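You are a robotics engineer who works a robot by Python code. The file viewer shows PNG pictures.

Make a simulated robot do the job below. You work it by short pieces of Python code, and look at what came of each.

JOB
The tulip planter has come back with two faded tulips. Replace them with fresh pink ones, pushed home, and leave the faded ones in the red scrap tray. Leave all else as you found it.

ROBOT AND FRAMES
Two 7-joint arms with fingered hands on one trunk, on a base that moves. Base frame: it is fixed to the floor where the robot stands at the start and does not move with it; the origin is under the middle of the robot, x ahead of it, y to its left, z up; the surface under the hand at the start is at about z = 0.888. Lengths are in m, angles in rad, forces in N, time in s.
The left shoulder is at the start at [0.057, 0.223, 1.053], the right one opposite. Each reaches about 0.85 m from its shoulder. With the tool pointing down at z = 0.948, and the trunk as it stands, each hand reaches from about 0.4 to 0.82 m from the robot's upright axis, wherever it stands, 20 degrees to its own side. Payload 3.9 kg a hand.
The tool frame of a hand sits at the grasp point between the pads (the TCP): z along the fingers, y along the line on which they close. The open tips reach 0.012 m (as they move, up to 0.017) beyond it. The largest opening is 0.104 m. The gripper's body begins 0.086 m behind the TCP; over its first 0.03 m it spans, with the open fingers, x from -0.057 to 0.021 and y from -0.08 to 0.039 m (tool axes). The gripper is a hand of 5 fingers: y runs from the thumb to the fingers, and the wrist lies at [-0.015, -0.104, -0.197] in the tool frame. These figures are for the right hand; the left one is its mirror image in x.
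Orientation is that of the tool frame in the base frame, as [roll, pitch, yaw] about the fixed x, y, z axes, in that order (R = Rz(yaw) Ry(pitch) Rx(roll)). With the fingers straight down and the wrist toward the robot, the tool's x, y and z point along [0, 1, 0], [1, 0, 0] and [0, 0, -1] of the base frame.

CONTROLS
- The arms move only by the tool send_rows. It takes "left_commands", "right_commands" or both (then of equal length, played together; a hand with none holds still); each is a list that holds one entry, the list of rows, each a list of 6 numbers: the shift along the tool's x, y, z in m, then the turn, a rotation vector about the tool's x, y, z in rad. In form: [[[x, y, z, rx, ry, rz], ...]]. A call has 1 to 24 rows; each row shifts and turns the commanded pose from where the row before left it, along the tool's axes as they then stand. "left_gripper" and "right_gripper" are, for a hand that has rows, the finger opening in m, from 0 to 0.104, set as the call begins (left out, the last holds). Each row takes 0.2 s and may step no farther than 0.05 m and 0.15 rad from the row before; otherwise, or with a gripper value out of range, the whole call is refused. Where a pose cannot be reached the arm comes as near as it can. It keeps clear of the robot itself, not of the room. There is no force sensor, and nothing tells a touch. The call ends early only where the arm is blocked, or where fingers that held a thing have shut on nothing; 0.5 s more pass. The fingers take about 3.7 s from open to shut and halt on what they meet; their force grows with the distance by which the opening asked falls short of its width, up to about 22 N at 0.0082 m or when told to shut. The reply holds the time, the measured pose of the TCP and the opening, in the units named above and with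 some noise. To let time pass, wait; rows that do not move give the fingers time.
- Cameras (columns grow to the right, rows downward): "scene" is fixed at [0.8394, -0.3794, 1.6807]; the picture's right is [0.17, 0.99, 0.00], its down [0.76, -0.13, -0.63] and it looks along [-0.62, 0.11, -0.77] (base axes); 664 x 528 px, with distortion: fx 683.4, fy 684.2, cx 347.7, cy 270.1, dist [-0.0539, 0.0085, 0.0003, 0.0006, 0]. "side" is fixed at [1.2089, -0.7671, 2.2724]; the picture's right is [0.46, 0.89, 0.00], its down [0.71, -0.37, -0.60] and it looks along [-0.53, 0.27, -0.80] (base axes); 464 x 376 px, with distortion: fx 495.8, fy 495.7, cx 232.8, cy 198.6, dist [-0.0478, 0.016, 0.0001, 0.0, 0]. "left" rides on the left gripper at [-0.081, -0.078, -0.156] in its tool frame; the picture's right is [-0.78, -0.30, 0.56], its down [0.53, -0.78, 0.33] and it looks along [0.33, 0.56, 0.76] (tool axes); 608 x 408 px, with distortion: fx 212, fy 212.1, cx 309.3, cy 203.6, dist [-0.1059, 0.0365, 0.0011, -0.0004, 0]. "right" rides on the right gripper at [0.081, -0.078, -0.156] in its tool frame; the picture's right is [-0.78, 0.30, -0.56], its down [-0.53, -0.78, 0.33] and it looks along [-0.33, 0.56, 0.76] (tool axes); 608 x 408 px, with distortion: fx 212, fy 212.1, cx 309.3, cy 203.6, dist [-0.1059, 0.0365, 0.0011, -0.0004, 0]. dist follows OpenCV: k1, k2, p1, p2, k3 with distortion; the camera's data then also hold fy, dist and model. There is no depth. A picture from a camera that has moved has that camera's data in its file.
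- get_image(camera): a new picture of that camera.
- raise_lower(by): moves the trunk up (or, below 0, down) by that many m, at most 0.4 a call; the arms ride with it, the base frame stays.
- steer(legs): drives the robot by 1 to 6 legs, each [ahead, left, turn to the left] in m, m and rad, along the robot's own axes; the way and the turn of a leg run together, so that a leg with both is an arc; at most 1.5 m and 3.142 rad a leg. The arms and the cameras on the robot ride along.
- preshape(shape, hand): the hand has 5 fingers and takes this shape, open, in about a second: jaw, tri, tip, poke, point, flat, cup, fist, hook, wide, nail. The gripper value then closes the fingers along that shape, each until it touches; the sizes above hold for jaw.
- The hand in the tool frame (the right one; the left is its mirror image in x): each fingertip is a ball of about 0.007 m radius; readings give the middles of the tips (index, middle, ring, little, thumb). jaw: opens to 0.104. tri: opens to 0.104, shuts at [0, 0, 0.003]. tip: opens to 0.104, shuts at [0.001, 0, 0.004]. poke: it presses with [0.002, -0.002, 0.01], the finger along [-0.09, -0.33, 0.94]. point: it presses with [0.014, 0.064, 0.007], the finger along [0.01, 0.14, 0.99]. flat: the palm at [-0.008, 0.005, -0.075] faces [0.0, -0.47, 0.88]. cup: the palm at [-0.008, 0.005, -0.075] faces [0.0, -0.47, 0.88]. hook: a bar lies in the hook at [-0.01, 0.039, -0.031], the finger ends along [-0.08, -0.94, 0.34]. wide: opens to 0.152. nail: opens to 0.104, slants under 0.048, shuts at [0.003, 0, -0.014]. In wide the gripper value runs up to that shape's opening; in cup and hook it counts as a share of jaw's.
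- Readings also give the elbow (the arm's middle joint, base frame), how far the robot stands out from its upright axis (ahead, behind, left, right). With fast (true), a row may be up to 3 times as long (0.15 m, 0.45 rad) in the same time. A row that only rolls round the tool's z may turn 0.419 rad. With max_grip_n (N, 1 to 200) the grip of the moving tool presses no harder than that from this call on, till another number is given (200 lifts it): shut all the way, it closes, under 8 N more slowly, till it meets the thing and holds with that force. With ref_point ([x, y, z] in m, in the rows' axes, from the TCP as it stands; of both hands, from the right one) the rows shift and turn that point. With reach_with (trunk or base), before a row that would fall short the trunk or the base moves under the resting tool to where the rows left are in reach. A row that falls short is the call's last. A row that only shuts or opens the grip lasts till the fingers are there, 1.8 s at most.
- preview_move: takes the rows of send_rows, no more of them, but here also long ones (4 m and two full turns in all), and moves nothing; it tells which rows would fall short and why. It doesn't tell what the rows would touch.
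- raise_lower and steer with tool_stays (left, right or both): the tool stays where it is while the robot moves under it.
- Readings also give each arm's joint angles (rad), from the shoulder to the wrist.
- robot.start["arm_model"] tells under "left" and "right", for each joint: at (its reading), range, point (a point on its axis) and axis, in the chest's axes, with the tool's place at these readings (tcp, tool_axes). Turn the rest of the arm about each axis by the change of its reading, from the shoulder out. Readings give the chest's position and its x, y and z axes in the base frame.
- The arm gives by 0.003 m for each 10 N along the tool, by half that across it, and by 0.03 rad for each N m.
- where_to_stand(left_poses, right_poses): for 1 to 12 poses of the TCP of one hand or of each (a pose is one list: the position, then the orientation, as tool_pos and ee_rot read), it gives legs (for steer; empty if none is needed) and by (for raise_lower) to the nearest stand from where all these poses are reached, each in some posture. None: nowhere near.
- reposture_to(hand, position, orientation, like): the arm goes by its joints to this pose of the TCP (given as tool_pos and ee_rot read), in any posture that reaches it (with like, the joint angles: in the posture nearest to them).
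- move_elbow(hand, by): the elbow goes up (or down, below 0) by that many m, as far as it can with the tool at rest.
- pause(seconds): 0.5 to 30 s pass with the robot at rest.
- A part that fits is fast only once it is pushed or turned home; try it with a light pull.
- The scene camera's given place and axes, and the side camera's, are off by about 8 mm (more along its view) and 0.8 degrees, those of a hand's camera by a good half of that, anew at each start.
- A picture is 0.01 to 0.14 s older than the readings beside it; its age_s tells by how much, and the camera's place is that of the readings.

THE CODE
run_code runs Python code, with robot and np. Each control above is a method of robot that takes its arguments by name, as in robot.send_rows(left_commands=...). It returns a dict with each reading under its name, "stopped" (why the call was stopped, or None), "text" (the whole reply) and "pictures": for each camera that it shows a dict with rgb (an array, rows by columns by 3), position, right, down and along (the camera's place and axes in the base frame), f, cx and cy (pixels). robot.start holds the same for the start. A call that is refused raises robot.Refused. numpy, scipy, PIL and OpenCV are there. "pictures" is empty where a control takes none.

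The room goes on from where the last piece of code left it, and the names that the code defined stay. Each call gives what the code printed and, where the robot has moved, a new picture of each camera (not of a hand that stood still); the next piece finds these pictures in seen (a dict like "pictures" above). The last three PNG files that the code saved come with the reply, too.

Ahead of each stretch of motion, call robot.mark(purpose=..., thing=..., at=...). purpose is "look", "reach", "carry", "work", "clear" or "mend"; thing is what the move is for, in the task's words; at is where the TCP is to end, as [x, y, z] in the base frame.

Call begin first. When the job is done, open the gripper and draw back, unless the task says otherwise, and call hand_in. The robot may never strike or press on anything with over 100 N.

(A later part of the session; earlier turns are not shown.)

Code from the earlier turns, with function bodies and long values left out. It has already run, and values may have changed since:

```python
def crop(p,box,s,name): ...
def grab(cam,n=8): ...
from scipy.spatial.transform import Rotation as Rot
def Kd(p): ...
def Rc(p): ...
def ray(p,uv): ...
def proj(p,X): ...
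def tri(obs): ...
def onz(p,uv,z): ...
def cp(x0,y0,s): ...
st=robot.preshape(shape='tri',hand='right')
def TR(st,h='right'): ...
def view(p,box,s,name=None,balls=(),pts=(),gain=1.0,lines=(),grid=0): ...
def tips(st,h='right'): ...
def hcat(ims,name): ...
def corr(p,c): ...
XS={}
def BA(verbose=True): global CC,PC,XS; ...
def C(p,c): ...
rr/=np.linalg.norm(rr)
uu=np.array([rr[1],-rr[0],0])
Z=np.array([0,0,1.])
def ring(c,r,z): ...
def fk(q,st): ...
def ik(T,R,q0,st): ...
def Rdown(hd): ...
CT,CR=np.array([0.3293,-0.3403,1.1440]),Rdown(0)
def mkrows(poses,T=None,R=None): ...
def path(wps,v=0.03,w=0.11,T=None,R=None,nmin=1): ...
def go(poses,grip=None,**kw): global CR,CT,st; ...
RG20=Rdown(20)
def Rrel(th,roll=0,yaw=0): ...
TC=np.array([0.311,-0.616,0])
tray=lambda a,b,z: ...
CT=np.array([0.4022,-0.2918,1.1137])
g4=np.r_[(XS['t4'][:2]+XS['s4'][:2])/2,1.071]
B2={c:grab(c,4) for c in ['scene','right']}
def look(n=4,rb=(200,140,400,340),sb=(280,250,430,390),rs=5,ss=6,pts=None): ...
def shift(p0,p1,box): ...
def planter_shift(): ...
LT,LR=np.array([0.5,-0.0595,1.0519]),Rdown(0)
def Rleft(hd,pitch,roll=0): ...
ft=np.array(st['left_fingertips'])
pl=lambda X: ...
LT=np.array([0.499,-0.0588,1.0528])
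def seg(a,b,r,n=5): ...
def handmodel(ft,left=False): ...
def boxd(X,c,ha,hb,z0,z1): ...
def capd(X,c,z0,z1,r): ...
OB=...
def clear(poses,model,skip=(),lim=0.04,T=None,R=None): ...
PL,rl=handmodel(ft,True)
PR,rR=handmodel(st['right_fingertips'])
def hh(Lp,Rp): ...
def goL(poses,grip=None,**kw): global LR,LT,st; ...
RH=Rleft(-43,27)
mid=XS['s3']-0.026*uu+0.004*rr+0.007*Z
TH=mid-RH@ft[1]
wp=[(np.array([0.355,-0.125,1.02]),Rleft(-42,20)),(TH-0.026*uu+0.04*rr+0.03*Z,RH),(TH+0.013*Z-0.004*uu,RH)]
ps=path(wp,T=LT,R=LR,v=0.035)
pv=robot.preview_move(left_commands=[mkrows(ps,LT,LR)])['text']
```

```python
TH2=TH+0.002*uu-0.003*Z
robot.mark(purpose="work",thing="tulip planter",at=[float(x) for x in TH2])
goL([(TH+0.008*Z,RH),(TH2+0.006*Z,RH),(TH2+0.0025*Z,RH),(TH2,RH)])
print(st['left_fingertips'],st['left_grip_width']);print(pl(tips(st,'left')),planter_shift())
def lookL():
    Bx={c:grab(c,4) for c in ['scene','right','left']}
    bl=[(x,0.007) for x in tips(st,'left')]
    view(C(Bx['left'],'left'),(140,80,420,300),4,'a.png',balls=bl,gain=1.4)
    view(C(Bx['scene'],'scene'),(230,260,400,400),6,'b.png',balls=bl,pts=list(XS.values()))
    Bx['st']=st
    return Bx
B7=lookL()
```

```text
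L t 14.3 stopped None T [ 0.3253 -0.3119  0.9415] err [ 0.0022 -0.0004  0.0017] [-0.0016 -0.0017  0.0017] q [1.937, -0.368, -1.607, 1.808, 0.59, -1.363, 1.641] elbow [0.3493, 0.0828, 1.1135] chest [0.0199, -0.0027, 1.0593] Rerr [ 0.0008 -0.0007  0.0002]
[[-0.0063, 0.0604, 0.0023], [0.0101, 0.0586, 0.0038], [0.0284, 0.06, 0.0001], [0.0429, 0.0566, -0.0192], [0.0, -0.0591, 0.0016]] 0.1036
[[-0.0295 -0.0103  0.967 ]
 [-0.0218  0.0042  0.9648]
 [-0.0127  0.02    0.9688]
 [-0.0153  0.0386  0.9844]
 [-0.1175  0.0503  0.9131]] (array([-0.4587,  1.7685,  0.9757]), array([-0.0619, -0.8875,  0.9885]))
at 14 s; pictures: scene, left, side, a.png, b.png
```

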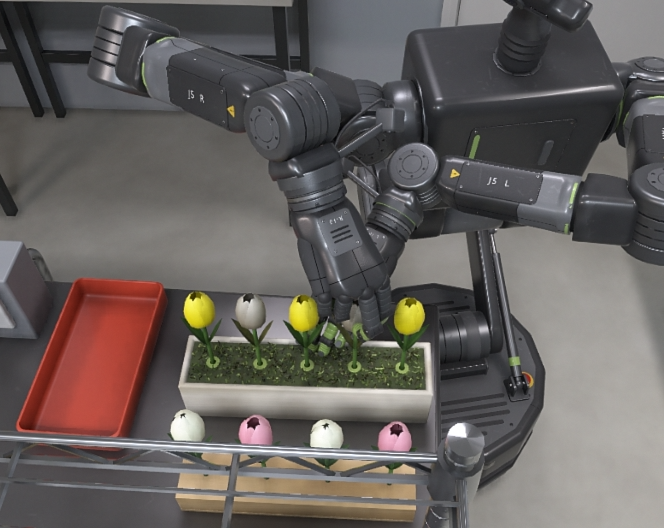

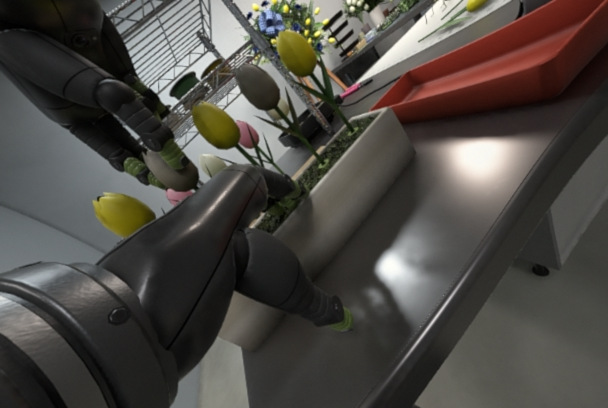

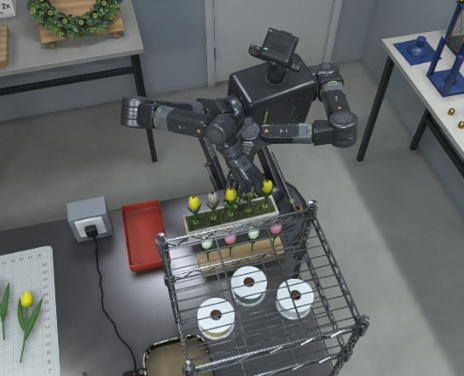

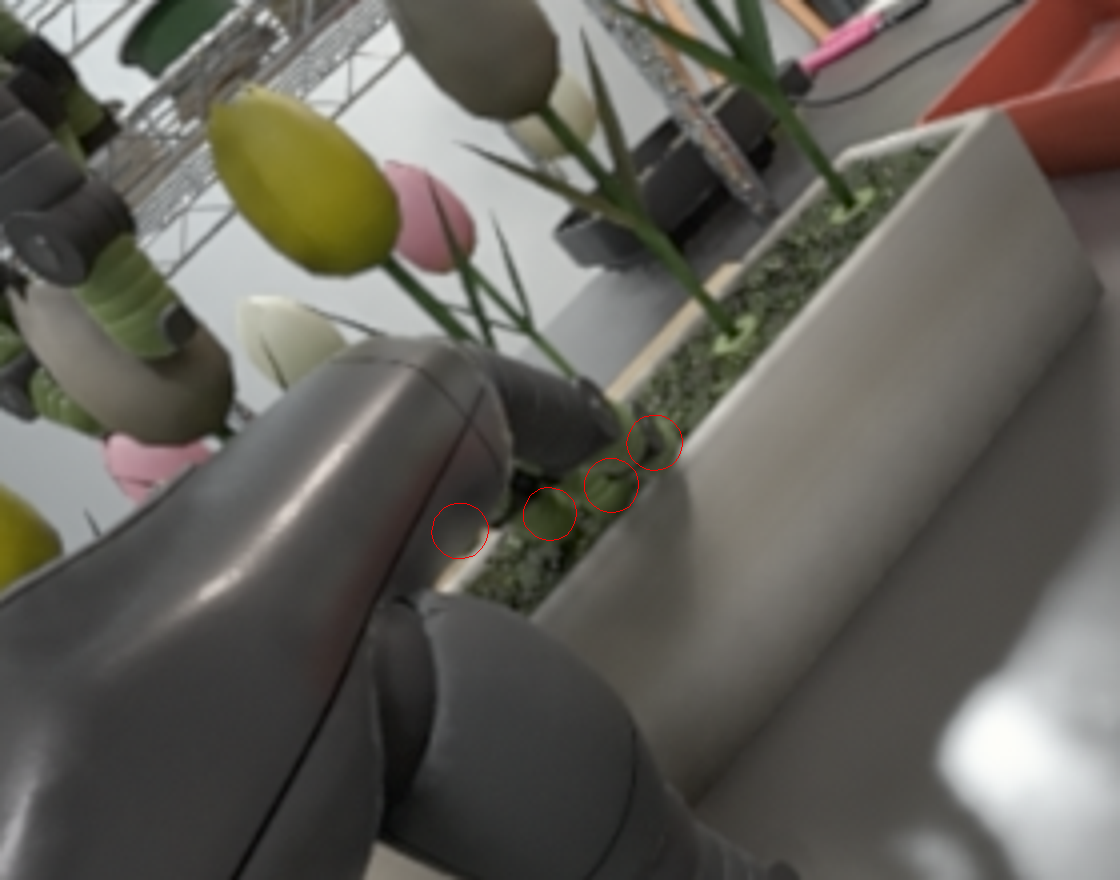

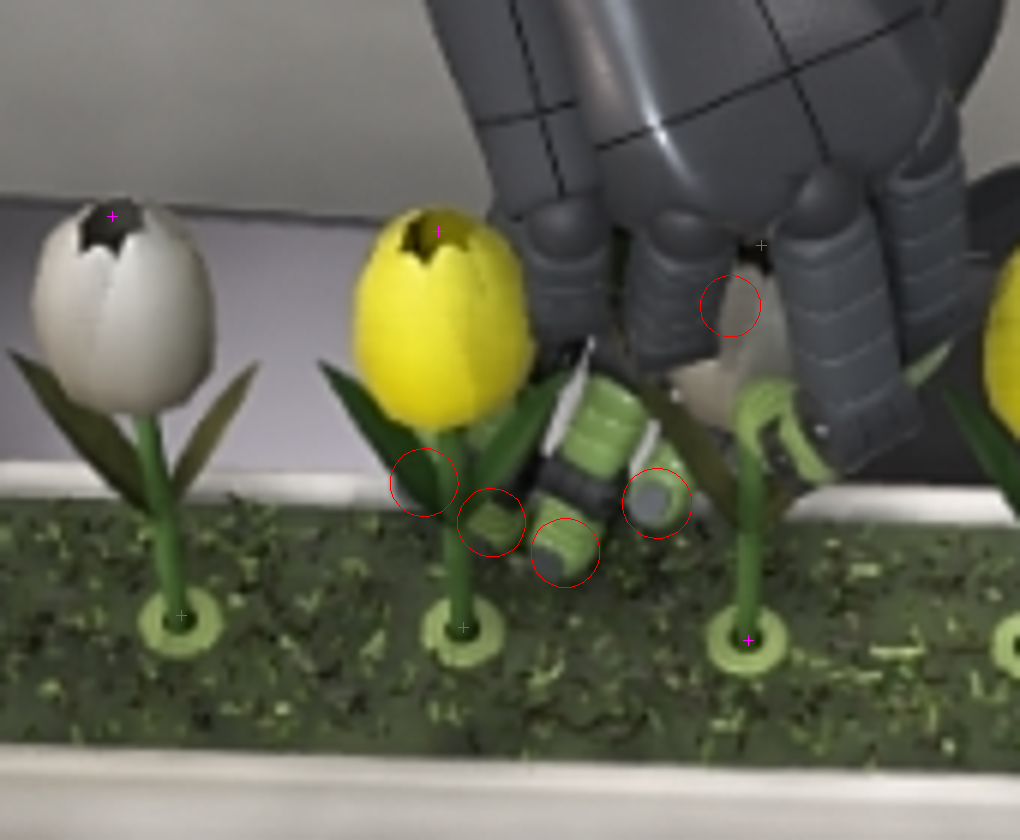

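```python
def goB(lp,rp,lgrip=None,rgrip=None,**kw):
    global LT,LR,CT,CR,st
    n=max(len(lp),len(rp));lp=list(lp)+[lp[-1]]*(n-len(lp));rp=list(rp)+[rp[-1]]*(n-len(rp))
    if lgrip is not None: kw['left_gripper']=lgrip
    if rgrip is not None: kw['right_gripper']=rgrip
    st=robot.send_rows(left_commands=[mkrows(lp,LT.copy(),LR.copy())],right_commands=[mkrows(rp)],**kw)
    LT,LR=lp[-1][0].copy(),lp[-1][1].copy();CT,CR=rp[-1][0].copy(),rp[-1][1].copy()
    print('B t',st['t'],'stopped',st['stopped'],'Lerr',TR(st,'left')[0]-LT,'R',TR(st)[0],'Rerr',TR(st)[0]-CT,'grip',st['right_grip_width'])
robot.mark(purpose="work",thing="faded tulip",at=[float(x) for x in g4+[0,0,0.065]])
TH3=TH2-0.002*Z
goB([(TH3,RH)],[(g4+[0,0,d],RG20) for d in (0.001,0.004,0.008,0.012,0.016)])
s=planter_shift();print(s,st['left_fingertips'],st['right_fingertips'])
if max(np.abs(s[0][:2]-[-0.46,1.77]).max(),np.abs(s[1][:2]-[-0.06,-0.89]).max())<1.5 and st['right_grip_width']>0.019:
    go(path([(g4+[0,0,0.065],RG20)],v=0.016))
print(planter_shift(),st['right_fingertips'])
B8=lookL()
```

```text
B t 15.8 stopped None Lerr [0.0007 0.0001 0.0026] R [ 0.4045 -0.2924  1.0873] Rerr [0.0003 0.0006 0.0003] grip 0.0232
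(array([-0.9332,  1.667 ,  0.9845]), array([-0.4716,  0.6241,  0.9663])) [[-0.0063, 0.0604, 0.0023], [0.0101, 0.0586, 0.0038], [0.0284, 0.06, 0.0001], [0.0429, 0.0566, -0.0192], [0.0, -0.0591, 0.0016]] [[0.0081, 0.0172, 0.005], [-0.0077, 0.0189, 0.0043], [-0.0251, -0.0041, -0.0656], [-0.0371, -0.0049, -0.0708], [0.0008, -0.0224, 0.0024]]
(array([-0.9319,  1.6685,  0.9844]), array([-0.4727,  0.6236,  0.9663])) [[0.0081, 0.0172, 0.005], [-0.0077, 0.0189, 0.0043], [-0.0251, -0.0041, -0.0656], [-0.0371, -0.0049, -0.0708], [0.0008, -0.0224, 0.0024]]
at 16 s; pictures: scene, right, side, a.png, b.png
```

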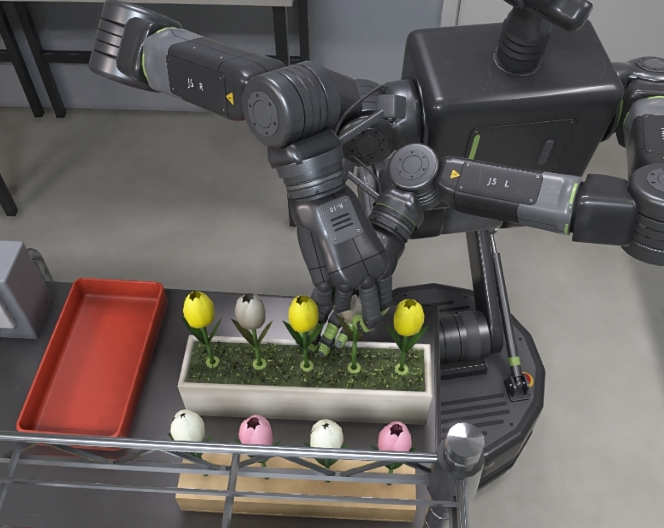

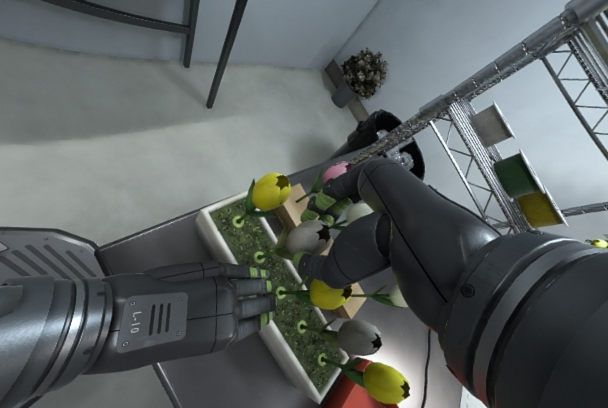

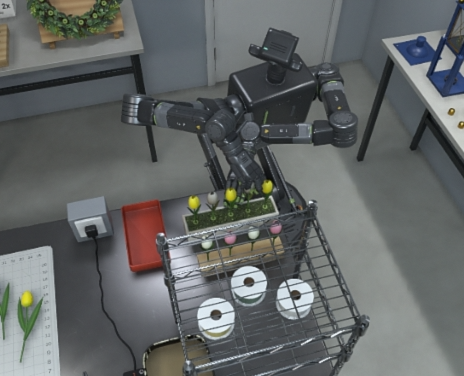

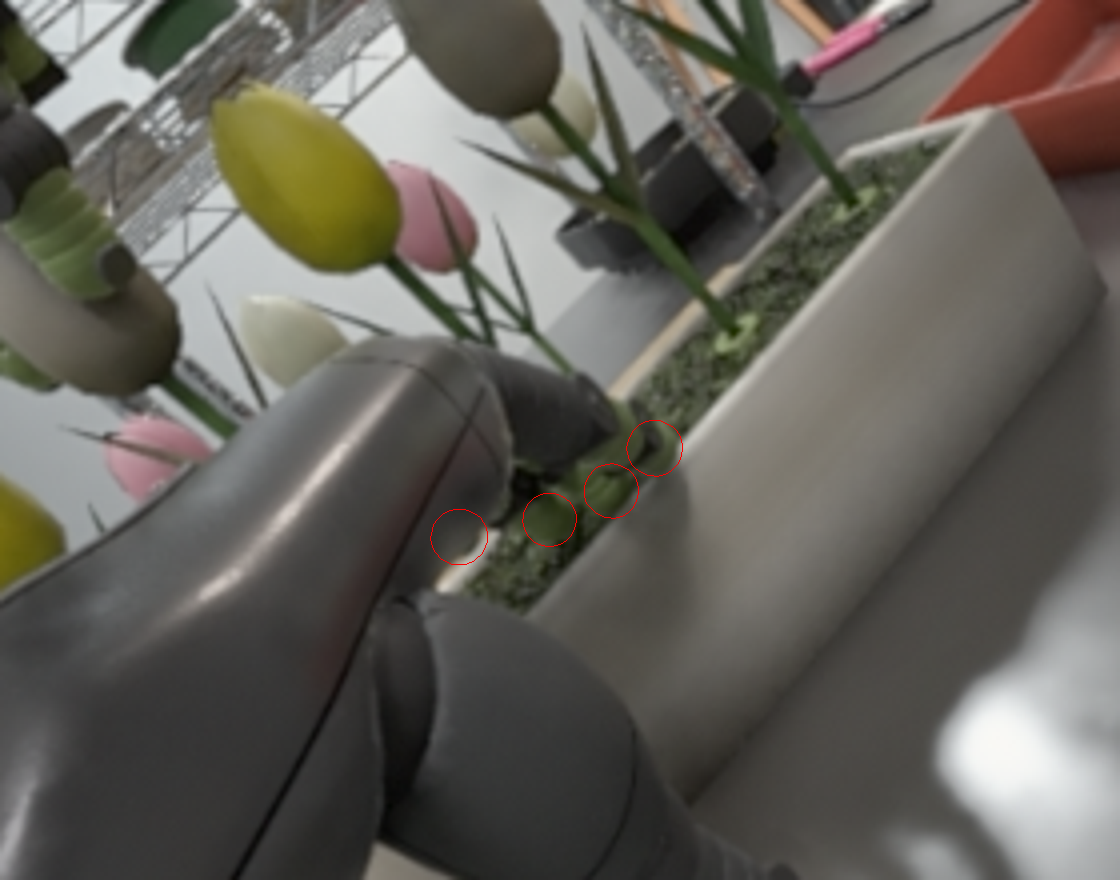

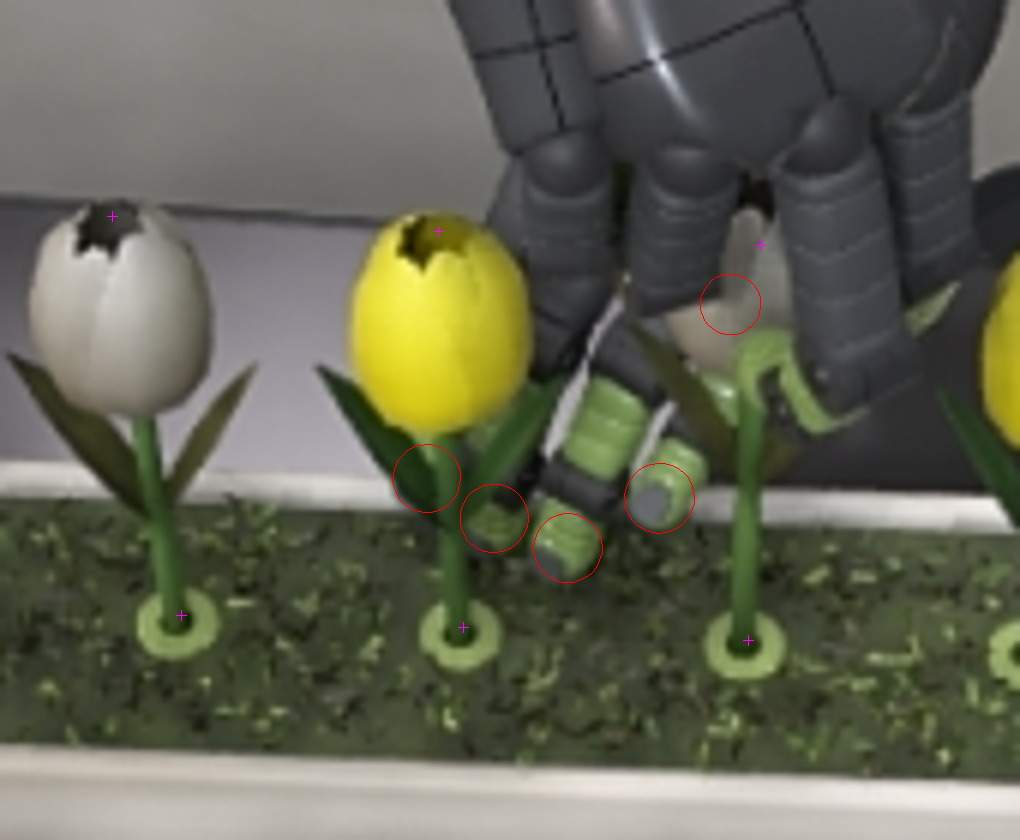

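```python
go(path([(g4+[0,0,0.065],RG20)],v=0.016))
print(planter_shift(),st['right_fingertips'])
B9=look(n=6,rb=(220,190,340,310),rs=8,sb=(315,270,405,385),ss=9,pts=[])
print(st['text'])
```

```text
t 17.3 stopped None T [ 0.4046 -0.2943  1.1366] err [ 0.0004 -0.0013  0.0006] [-0.0007 -0.0009 -0.0009] grip 0.0235 q [0.195, 2.133, 0.574, 1.915, 2.161, -1.23, 0.276] elbow [0.0681, -0.4952, 1.2361] chest [0.0195, -0.0024, 1.0593]
(array([-0.8404,  1.5475,  0.9804]), array([-0.4283,  0.4719,  0.9655])) [[0.0078, 0.0185, 0.0048], [-0.0077, 0.0189, 0.0043], [-0.0251, -0.0041, -0.0656], [-0.0371, -0.0049, -0.0708], [0.0008, -0.0224, 0.0024]]
t: 17.3
left_tool_pos: [0.3233, -0.3121, 0.9428]
left_ee_rot: [2.659, 0.002, 0.822]
left_grip_width: 0.1032
left_shape: jaw
left_fingertips: [[-0.0055, 0.0559, 0.0031], [0.0101, 0.0586, 0.0038], [0.0284, 0.06, 0.0001], [0.0429, 0.0566, -0.0192], [0.0006, -0.0599, 0.002]]
left_joint angles: [1.936, -0.368, -1.611, 1.81, 0.578, -1.365, 1.646]
left_elbow: [0.348, 0.0866, 1.1118]
right_tool_pos: [0.4046, -0.2943, 1.1366]
right_ee_rot: [3.141, 0.001, 1.919]
right_grip_width: 0.0235
right_shape: tri
right_fingertips: [[0.0078, 0.0185, 0.0048], [-0.0077, 0.0189, 0.0043], [-0.0251, -0.0041, -0.0656], [-0.0371, -0.0049, -0.0708], [0.0008, -0.0224, 0.0024]]
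right_joint angles: [0.195, 2.133, 0.574, 1.915, 2.161, -1.23, 0.276]
right_elbow: [0.0681, -0.4952, 1.2361]
right joints allow a turn about the tool's z of: [1.92, -1.92]
trunk travel left (down, up): [-0.177, 0.215]
robot x, y, heading: [-0.0003, -0.001, -0.005]
stands out: [0.464, 0.424, 0.291, 0.577]
chest position: [0.0195, -0.0024, 1.0593]
chest axes: [[0.9865, 0.0004, -0.164], [0.0, 1.0, 0.0026], [0.164, -0.0025, 0.9865]]
at 17 s; pictures: scene, right, side, a.png, b.png
```

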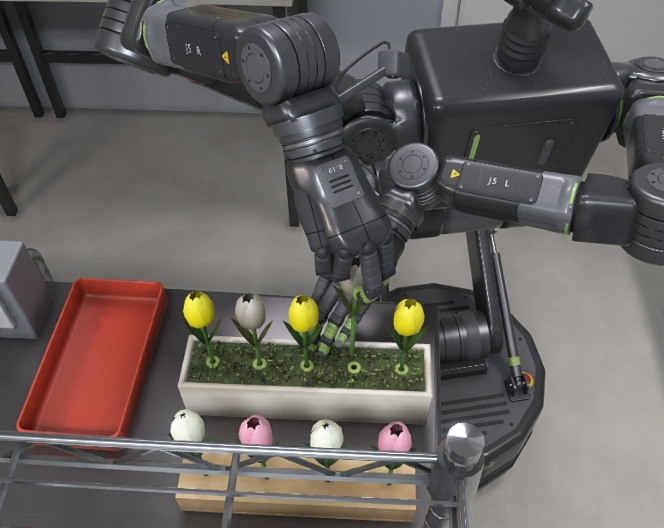

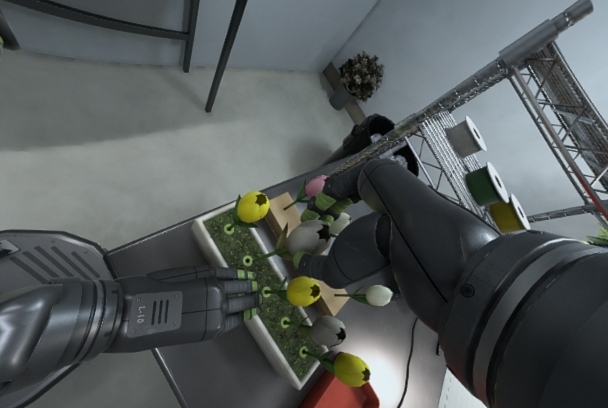

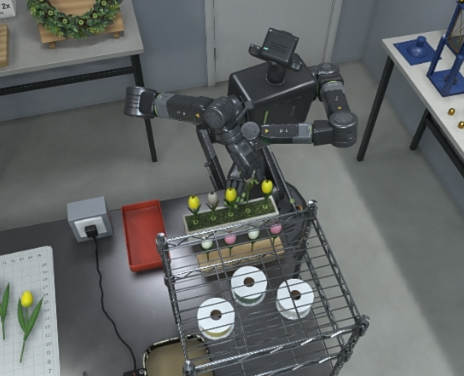

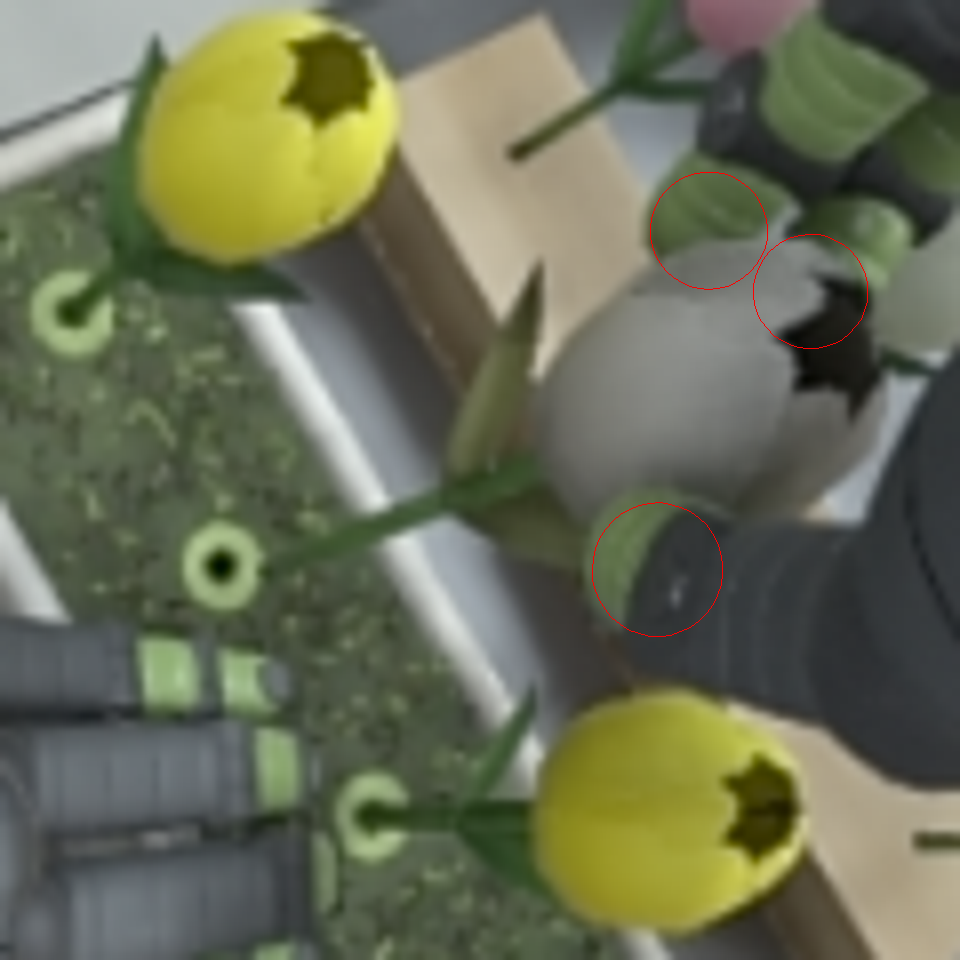

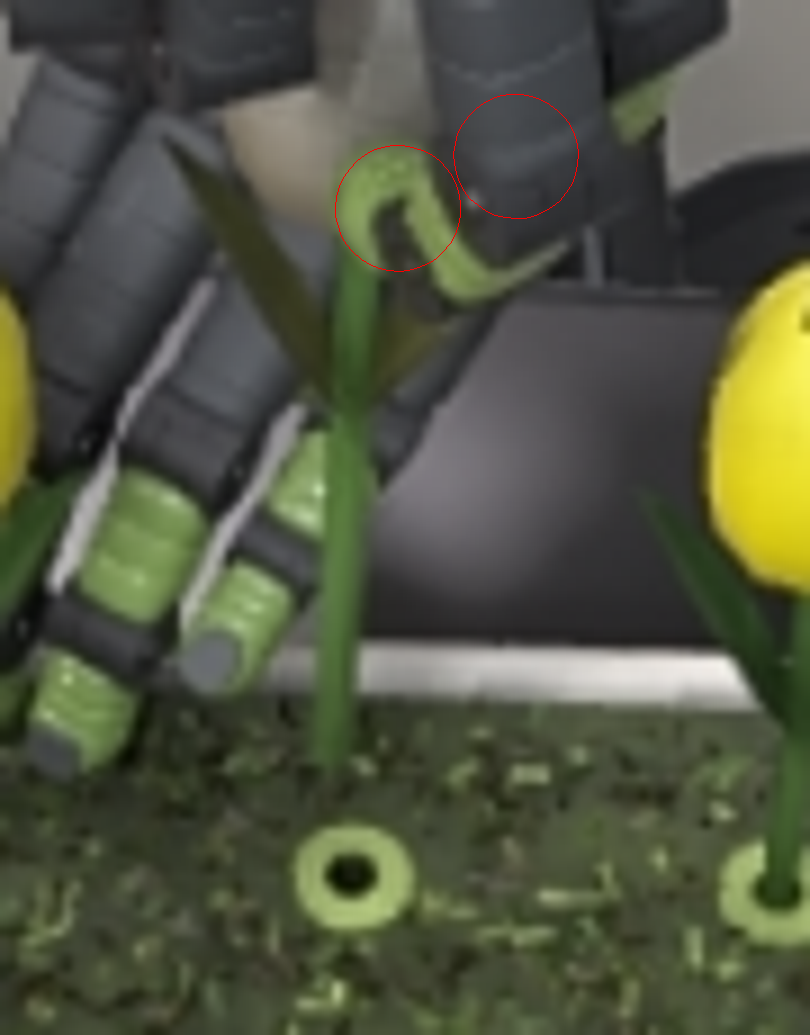

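```python
S9,R9=C(B9['scene'],'scene'),C(B9['right'],'right')
a=cp(315,270,9);b=cp(220,190,8)
tipw,e=tri([(S9,a(333,757)),(R9,b(277,565))]);print(tipw,e)
print('socket',tri([(S9,a(353,876)),(R9,b(222,565))]))
T,R=TR(st);tipT=R.T@(tipw-T);print('tip in tool',tipT)
def tulipmodel(tipT,R):
    l=R.T@rr
    H=seg((0,0,-0.008),(0,0,0.009),0.017,3)+seg((0,0,0.03),tipT,0.003,14)+seg((0,0,0.07),l*0.027+[0,0,0.025],0.005)+seg((0,0,0.07),-l*0.027+[0,0,0.025],0.005)
    return np.array([h[0] for h in H]),np.array([h[1] for h in H])
TM=tulipmodel(tipT,R)
HM=handmodel(B2 and np.array(st['right_fingertips'])+[[0,.012,0],[0,.012,0],[0,0,0],[0,0,0],[0,-.01,0]])
tl_=lambda X:np.c_[(np.atleast_2d(X)-TC)@uu,(np.atleast_2d(X)-TC)@rr,np.atleast_2d(X)[:,2]]
print(tl_(CT))
def bytip(tip,R): return (tip-R@tipT,R)
def carry_wps(b0,bf,th,roll):
    return [bytip(tray(0.065,b0-0.006,0.995),Rdown(20)),bytip(tray(0.09,b0-0.06,0.995),Rdown(24)),
      bytip(tray(0.09,0.14,0.985),Rrel(3,min(roll,-42))),bytip(tray(0.085,0.05,0.96),Rrel(18,min(roll,-30))),bytip(tray(0.082,bf+0.008,0.92),Rrel(45,roll-5)),bytip(tray(0.08,bf,0.897),Rrel(th,roll))]
for th,roll in((70,0),(70,-15),(68,-25),(62,-30)):
    wp=carry_wps(tl_(CT)[0,1],-0.015,th,roll)
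    fine=path(wp,v=0.008,w=0.03);ps=path(wp,v=0.036,w=0.12)
    print(th,roll,len(fine),len(ps),tl_(wp[-1][0]),'\n hand',clear(fine,HM,skip=['T4']),'\n tulip',clear(fine,TM,skip=['T4']),'hh',min(hh((LT,LR),p) for p in fine))
    print(robot.preview_move(right_commands=[mkrows(ps[:24])])['text'])
    q=np.array(st['right_joint angles'])
    for p in ps: q,e1,e2=ik(p[0],p[1],q,st)
    print(q,fk(q,st)[2][[3,5]])
```

```text
[ 0.4036 -0.2964  0.9874] [array([0.2, 0. ]), array([0.1, 0.2])]
socket (array([ 0.4051, -0.2934,  0.9594]), [array([0.3, 0. ]), array([0.1, 0.2])])
tip in tool [-0.0015 -0.0018  0.1492]
[[0.0256 0.3352 1.136 ]]
70 0 82 21 [[-0.0607 -0.0132  0.9466]] 
 hand {'box': (0.025, 76), 'trR': (0.01, 81), 'trN': (0.013, 81), 'trL': (0.023, 81)} 
 tulip {'planter': (0.024, 0), 'T3': (0.022, 0), 'T5': (0.021, 0), 'T1': (0.031, 34), 'trL': (0.029, 45), 'trF': (0.028, 64), 'table': (0.006, 81), 'trR': (0.031, 81), 'trN': (0.032, 81)} hh 0.09861500318161025
every row is in reach
right fingertips at the last pose, as now bent (base frame): [[0.255, -0.598, 0.937], [0.26, -0.599, 0.954], [0.196, -0.609, 0.993], [0.196, -0.611, 1.005], [0.248, -0.639, 0.946]]
[-0.4665  0.7389  1.5423  1.6393  2.1078 -1.6428 -2.3197] [[-0.0764 -0.4586  0.868 ]
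 [ 0.0511 -0.6821  1.0281]]
70 -15 77 20 [[-0.0605 -0.0129  0.9471]] 
 hand {'box': (0.025, 70), 'trR': (0.003, 76), 'trN': (0.004, 76), 'trL': (0.029, 76), 'table': (0.039, 76)} 
 tulip {'planter': (0.024, 0), 'T3': (0.022, 0), 'T5': (0.021, 0), 'T1': (0.031, 34), 'trL': (0.029, 44), 'trF': (0.028, 60), 'table': (0.006, 76), 'trR': (0.031, 76), 'trN': (0.033, 76)} hh 0.0986076485646546
every row is in reach
right fingertips at the last pose, as now bent (base frame): [[0.257, -0.597, 0.943], [0.26, -0.602, 0.959], [0.194, -0.616, 0.992], [0.193, -0.62, 1.004], [0.246, -0.637, 0.941]]
[-0.345   0.6799  1.5378  1.6373  2.1133 -1.6163 -2.1129] [[-0.0594 -0.4447  0.8413]
 [ 0.0421 -0.6802  1.0027]]
68 -25 75 19 [[-0.0585 -0.0128  0.9523]] 
 hand {'box': (0.027, 68), 'trR': (0.003, 74), 'trN': (0.003, 74), 'table': (0.039, 74), 'trL': (0.04, 74)} 
 tulip {'planter': (0.024, 0), 'T3': (0.022, 0), 'T5': (0.021, 0), 'T1': (0.03, 34), 'trL': (0.029, 44), 'trF': (0.027, 54), 'table': (0.006, 74), 'trR': (0.03, 74), 'trN': (0.037, 74)} hh 0.09860253049851554
every row is in reach
right fingertips at the last pose, as now bent (base frame): [[0.26, -0.597, 0.951], [0.264, -0.605, 0.966], [0.196, -0.619, 0.996], [0.195, -0.625, 1.008], [0.246, -0.636, 0.942]]
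[-0.2629  0.6579  1.55    1.6544  2.0777 -1.6004 -1.9215] [[-0.0439 -0.4393  0.8281]
 [ 0.0402 -0.6758  0.9979]]
62 -30 72 18 [[-0.0519 -0.0127  0.9667]] 
 hand {'box': (0.026, 68), 'trR': (0.018, 71), 'trN': (0.02, 71)} 
 tulip {'planter': (0.024, 0), 'T3': (0.022, 0), 'T5': (0.021, 0), 'T1': (0.03, 34), 'trL': (0.029, 45), 'trF': (0.027, 54), 'table': (0.006, 71), 'trR': (0.035, 71)} hh 0.09860042336219228
every row is in reach
right fingertips at the last pose, as now bent (base frame): [[0.267, -0.599, 0.967], [0.272, -0.608, 0.98], [0.206, -0.623, 1.015], [0.206, -0.63, 1.026], [0.251, -0.636, 0.956]]
[-0.2449  0.7103  1.561   1.6729  2.0164 -1.5977 -1.7234] [[-0.0354 -0.452   0.837 ]
 [ 0.0491 -0.6745  1.0246]]
at 17 s; pictures: scene, side
```

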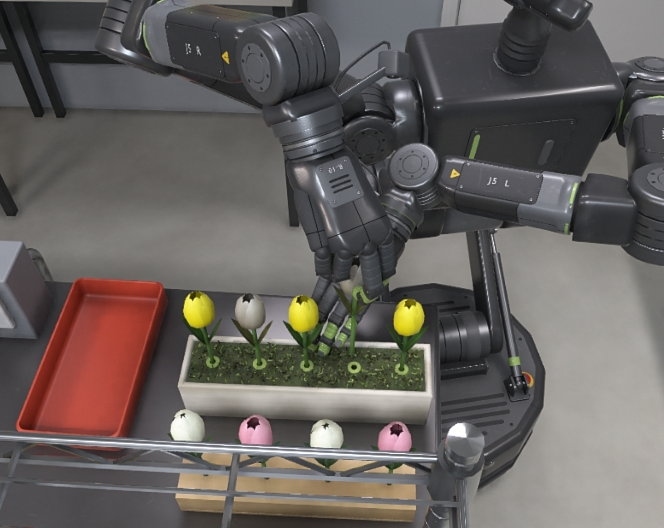

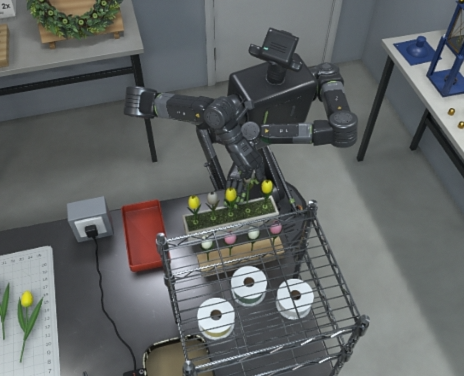

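```python
wp=carry_wps(tl_(CT)[0,1],-0.012,70,-3)
ps=path(wp,v=0.036,w=0.12);print(len(ps),clear(path(wp,v=0.008,w=0.03),HM,skip=['T4']))
robot.mark(purpose="carry",thing="faded tulip",at=[float(x) for x in wp[-1][0]])
go(ps)
print(planter_shift(),st['right_fingertips'],TR(st,'left')[0]-LT)
T,R=TR(st)
B10=look(rb=(150,130,400,350),rs=4,sb=(0,220,220,460),ss=4,pts=[T+R@tipT])
```

```text
21 {'box': (0.027, 76), 'trR': (0.011, 80), 'trN': (0.014, 80), 'trL': (0.021, 80)}
t 22.7 stopped None T [ 0.2481 -0.6139  0.9473] err [-0.0014 -0.0003  0.0006] [-0.0014  0.0005  0.0003] grip 0.0237 q [-0.199, 0.721, 1.564, 1.662, 1.958, -1.808, -2.173] elbow [-0.0261, -0.4518, 0.8364] chest [0.0168, -0.0037, 1.0581]
(array([-0.9541,  1.5009,  0.9797]), array([-0.5055,  0.4643,  0.9621])) [[0.0089, 0.0182, 0.0052], [-0.0094, 0.018, 0.0039], [-0.0251, -0.0041, -0.0656], [-0.0371, -0.0049, -0.0708], [0.0005, -0.022, 0.0026]] [-0.0003 -0.0005  0.0018]
at 23 s; pictures: scene, right, side, a.png, b.png
```

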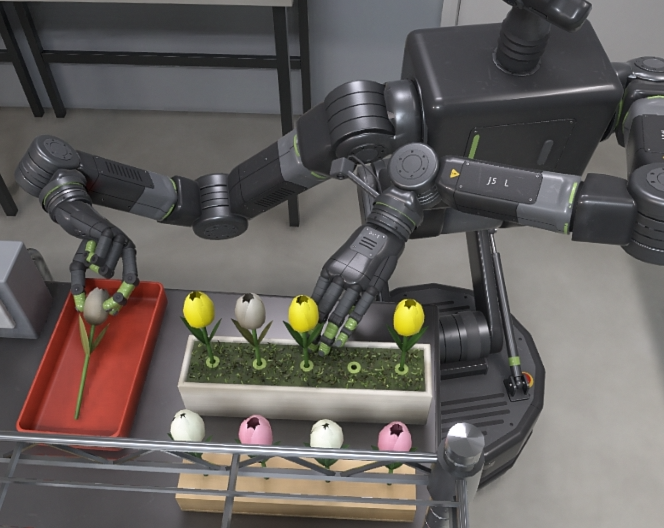

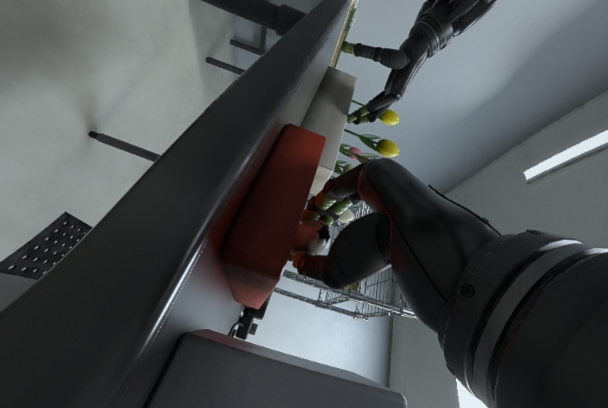

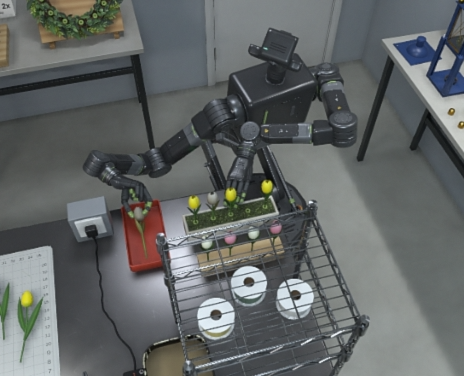

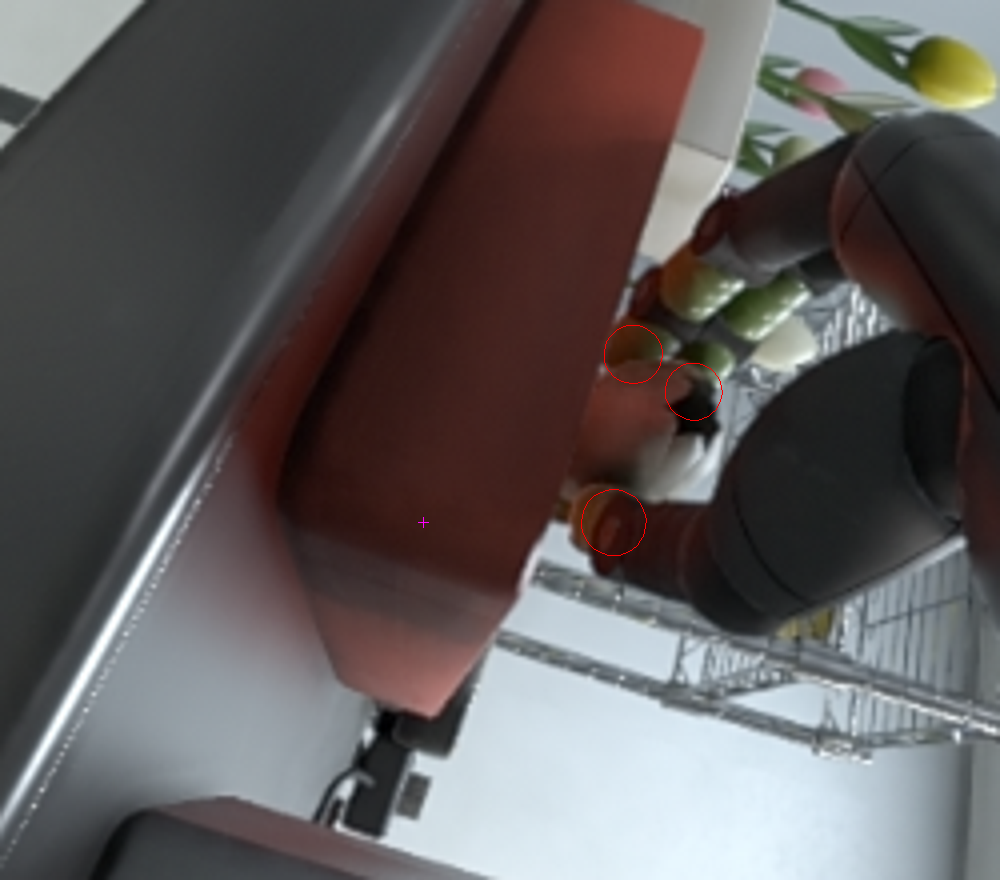

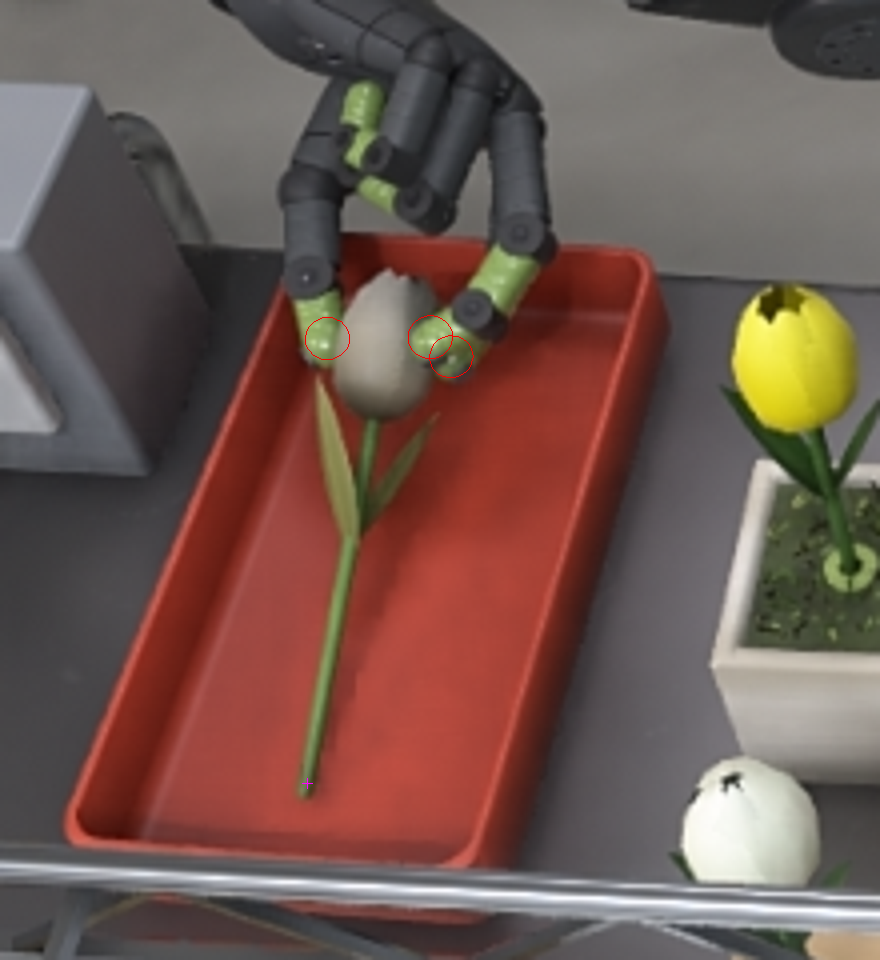

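```python
robot.mark(purpose="clear",thing="faded tulip",at=[float(x) for x in CT])
go([(CT,CR)],grip=0.052)
B11={'scene':grab('scene',6)}
S11=C(B11['scene'],'scene')
view(S11,(0,220,220,460),4,'a.png')
view(S11,(170,275,440,425),5,'b.png',pts=list(XS.values()))
```

```text
t 24.4 stopped None T [ 0.248  -0.6139  0.9473] err [-0.0015 -0.0003  0.0006] [-0.0014  0.0005  0.0003] grip 0.0515 q [-0.199, 0.721, 1.564, 1.663, 1.958, -1.806, -2.171] elbow [-0.0261, -0.4518, 0.8364] chest [0.0168, -0.0038, 1.0581]
at 24 s; pictures: scene, right, side, a.png, b.png
```

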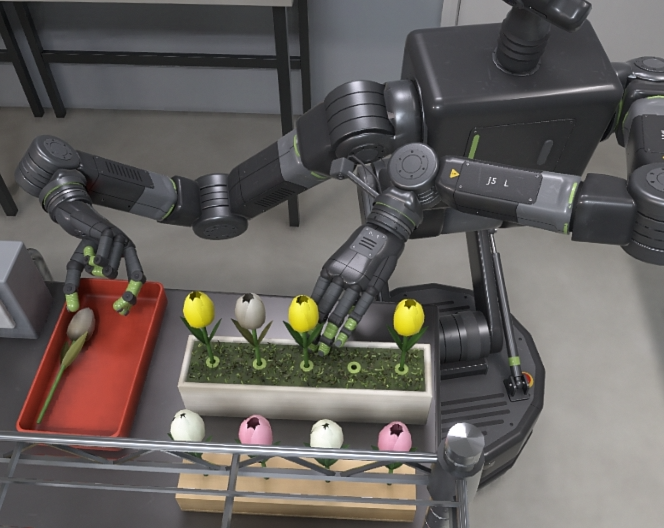

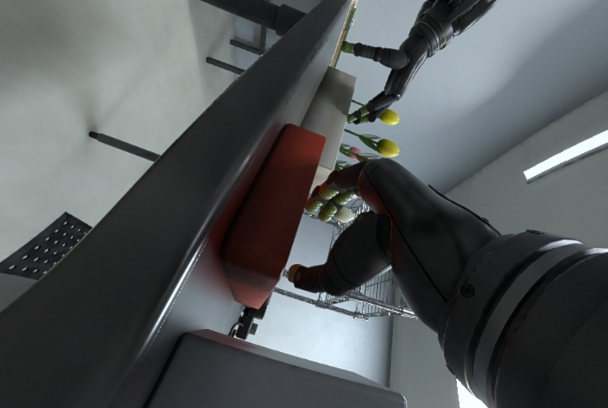

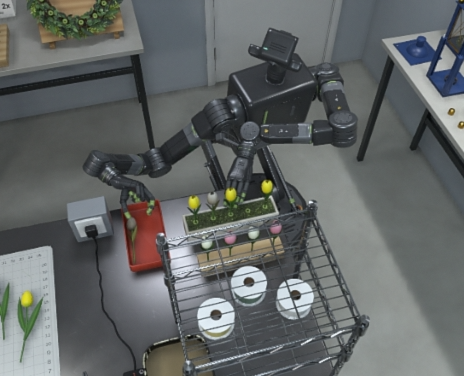

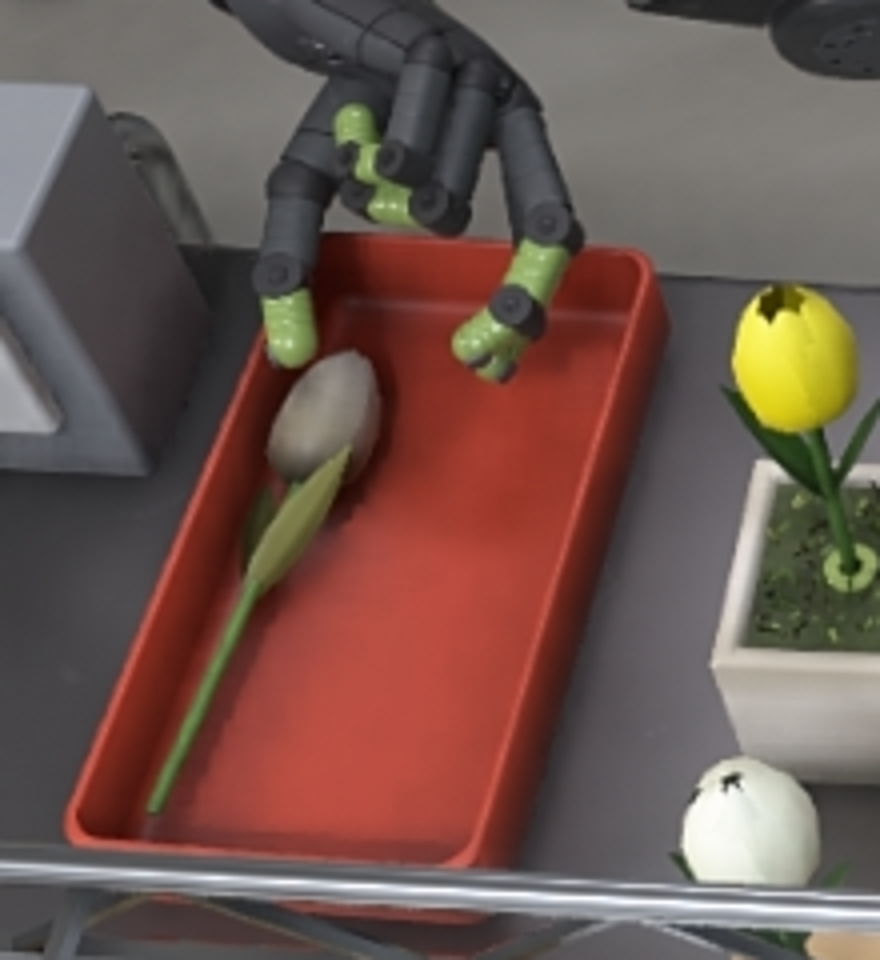

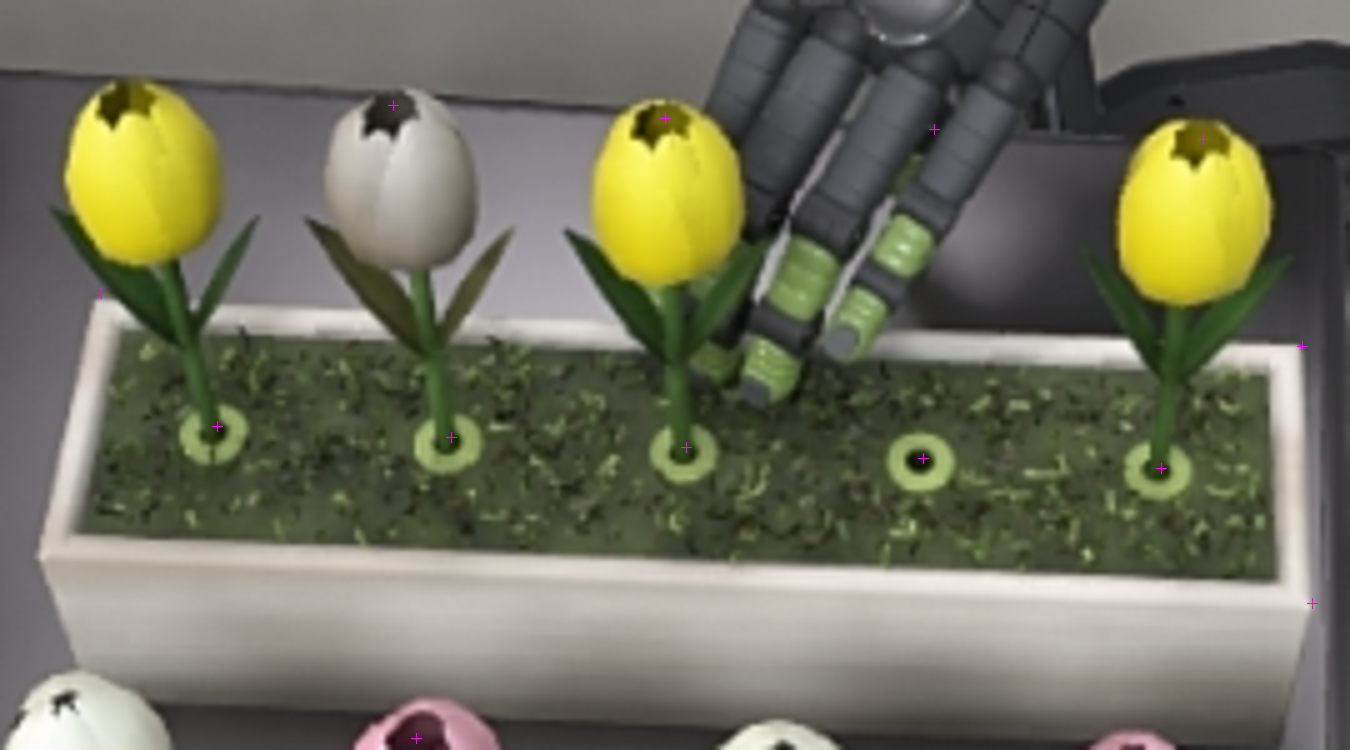

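```python
a=cp(170,275,5)
s2n=onz(S11,a(447,444),XS['s2'][2]);t2n=onz(S11,a(389,110),XS['t2'][2]);print(s2n,t2n)
g2=np.r_[(s2n[:2]+t2n[:2])/2,1.071]+RG20@[0,0.0008,0]
wp=[(tray(-0.045,0,1.02),Rrel(46,-10)),(tray(-0.005,0.07,1.11),Rrel(16,-36)),(g2-0.03*rr+0.058*Z,Rdown(22)),(g2+0.036*Z,RG20)]
HMo=handmodel(st['right_fingertips'])
fine=path(wp,v=0.008,w=0.03);print(clear(fine,HMo),len(fine),min(hh((LT,LR),p) for p in fine))
ps=path(wp,v=0.036,w=0.12);pv=robot.preview_move(right_commands=[mkrows(ps)])['text'];print(len(ps),pv)
if pv.startswith('every row') and min(v[0] for v in clear(fine,HMo).values())>0.006:
    robot.mark(purpose="reach",thing="second faded tulip",at=[float(x) for x in g2])
    go(ps,grip=0.056)
    B12=look(sb=(170,250,320,390),pts=[s2n,t2n,XS['h1'],XS['h2'],XS['p2'],XS['h3'],XS['h4'],XS['p4']],rb=(170,100,400,340))
```

```text
[ 0.382  -0.4074  0.9588] [ 0.3813 -0.4079  1.0919]
{'box': (0.028, 3), 'trN': (0.017, 0), 'trL': (0.023, 0), 'trR': (0.012, 0), 'T1': (0.017, 47), 'T2': (0.013, 61), 'T3': (0.023, 61)} 62 0.10713840737123184
17 every row is in reach
right fingertips at the last pose, as now bent (base frame): [[0.41, -0.388, 1.102], [0.417, -0.404, 1.103], [0.384, -0.433, 1.164], [0.387, -0.444, 1.169], [0.351, -0.419, 1.104]]
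t 28.3 stopped None T [ 0.3832 -0.4073  1.1069] err [ 0.0008  0.0001 -0.0001] [-0.0018  0.0021 -0.0029] grip 0.0559 q [-0.557, 1.682, 1.552, 1.84, 1.841, -1.689, 0.134] elbow [0.0951, -0.5448, 1.0958] chest [0.0176, -0.0033, 1.0589]
at 28 s; pictures: scene, right, side, a.png, b.png
```

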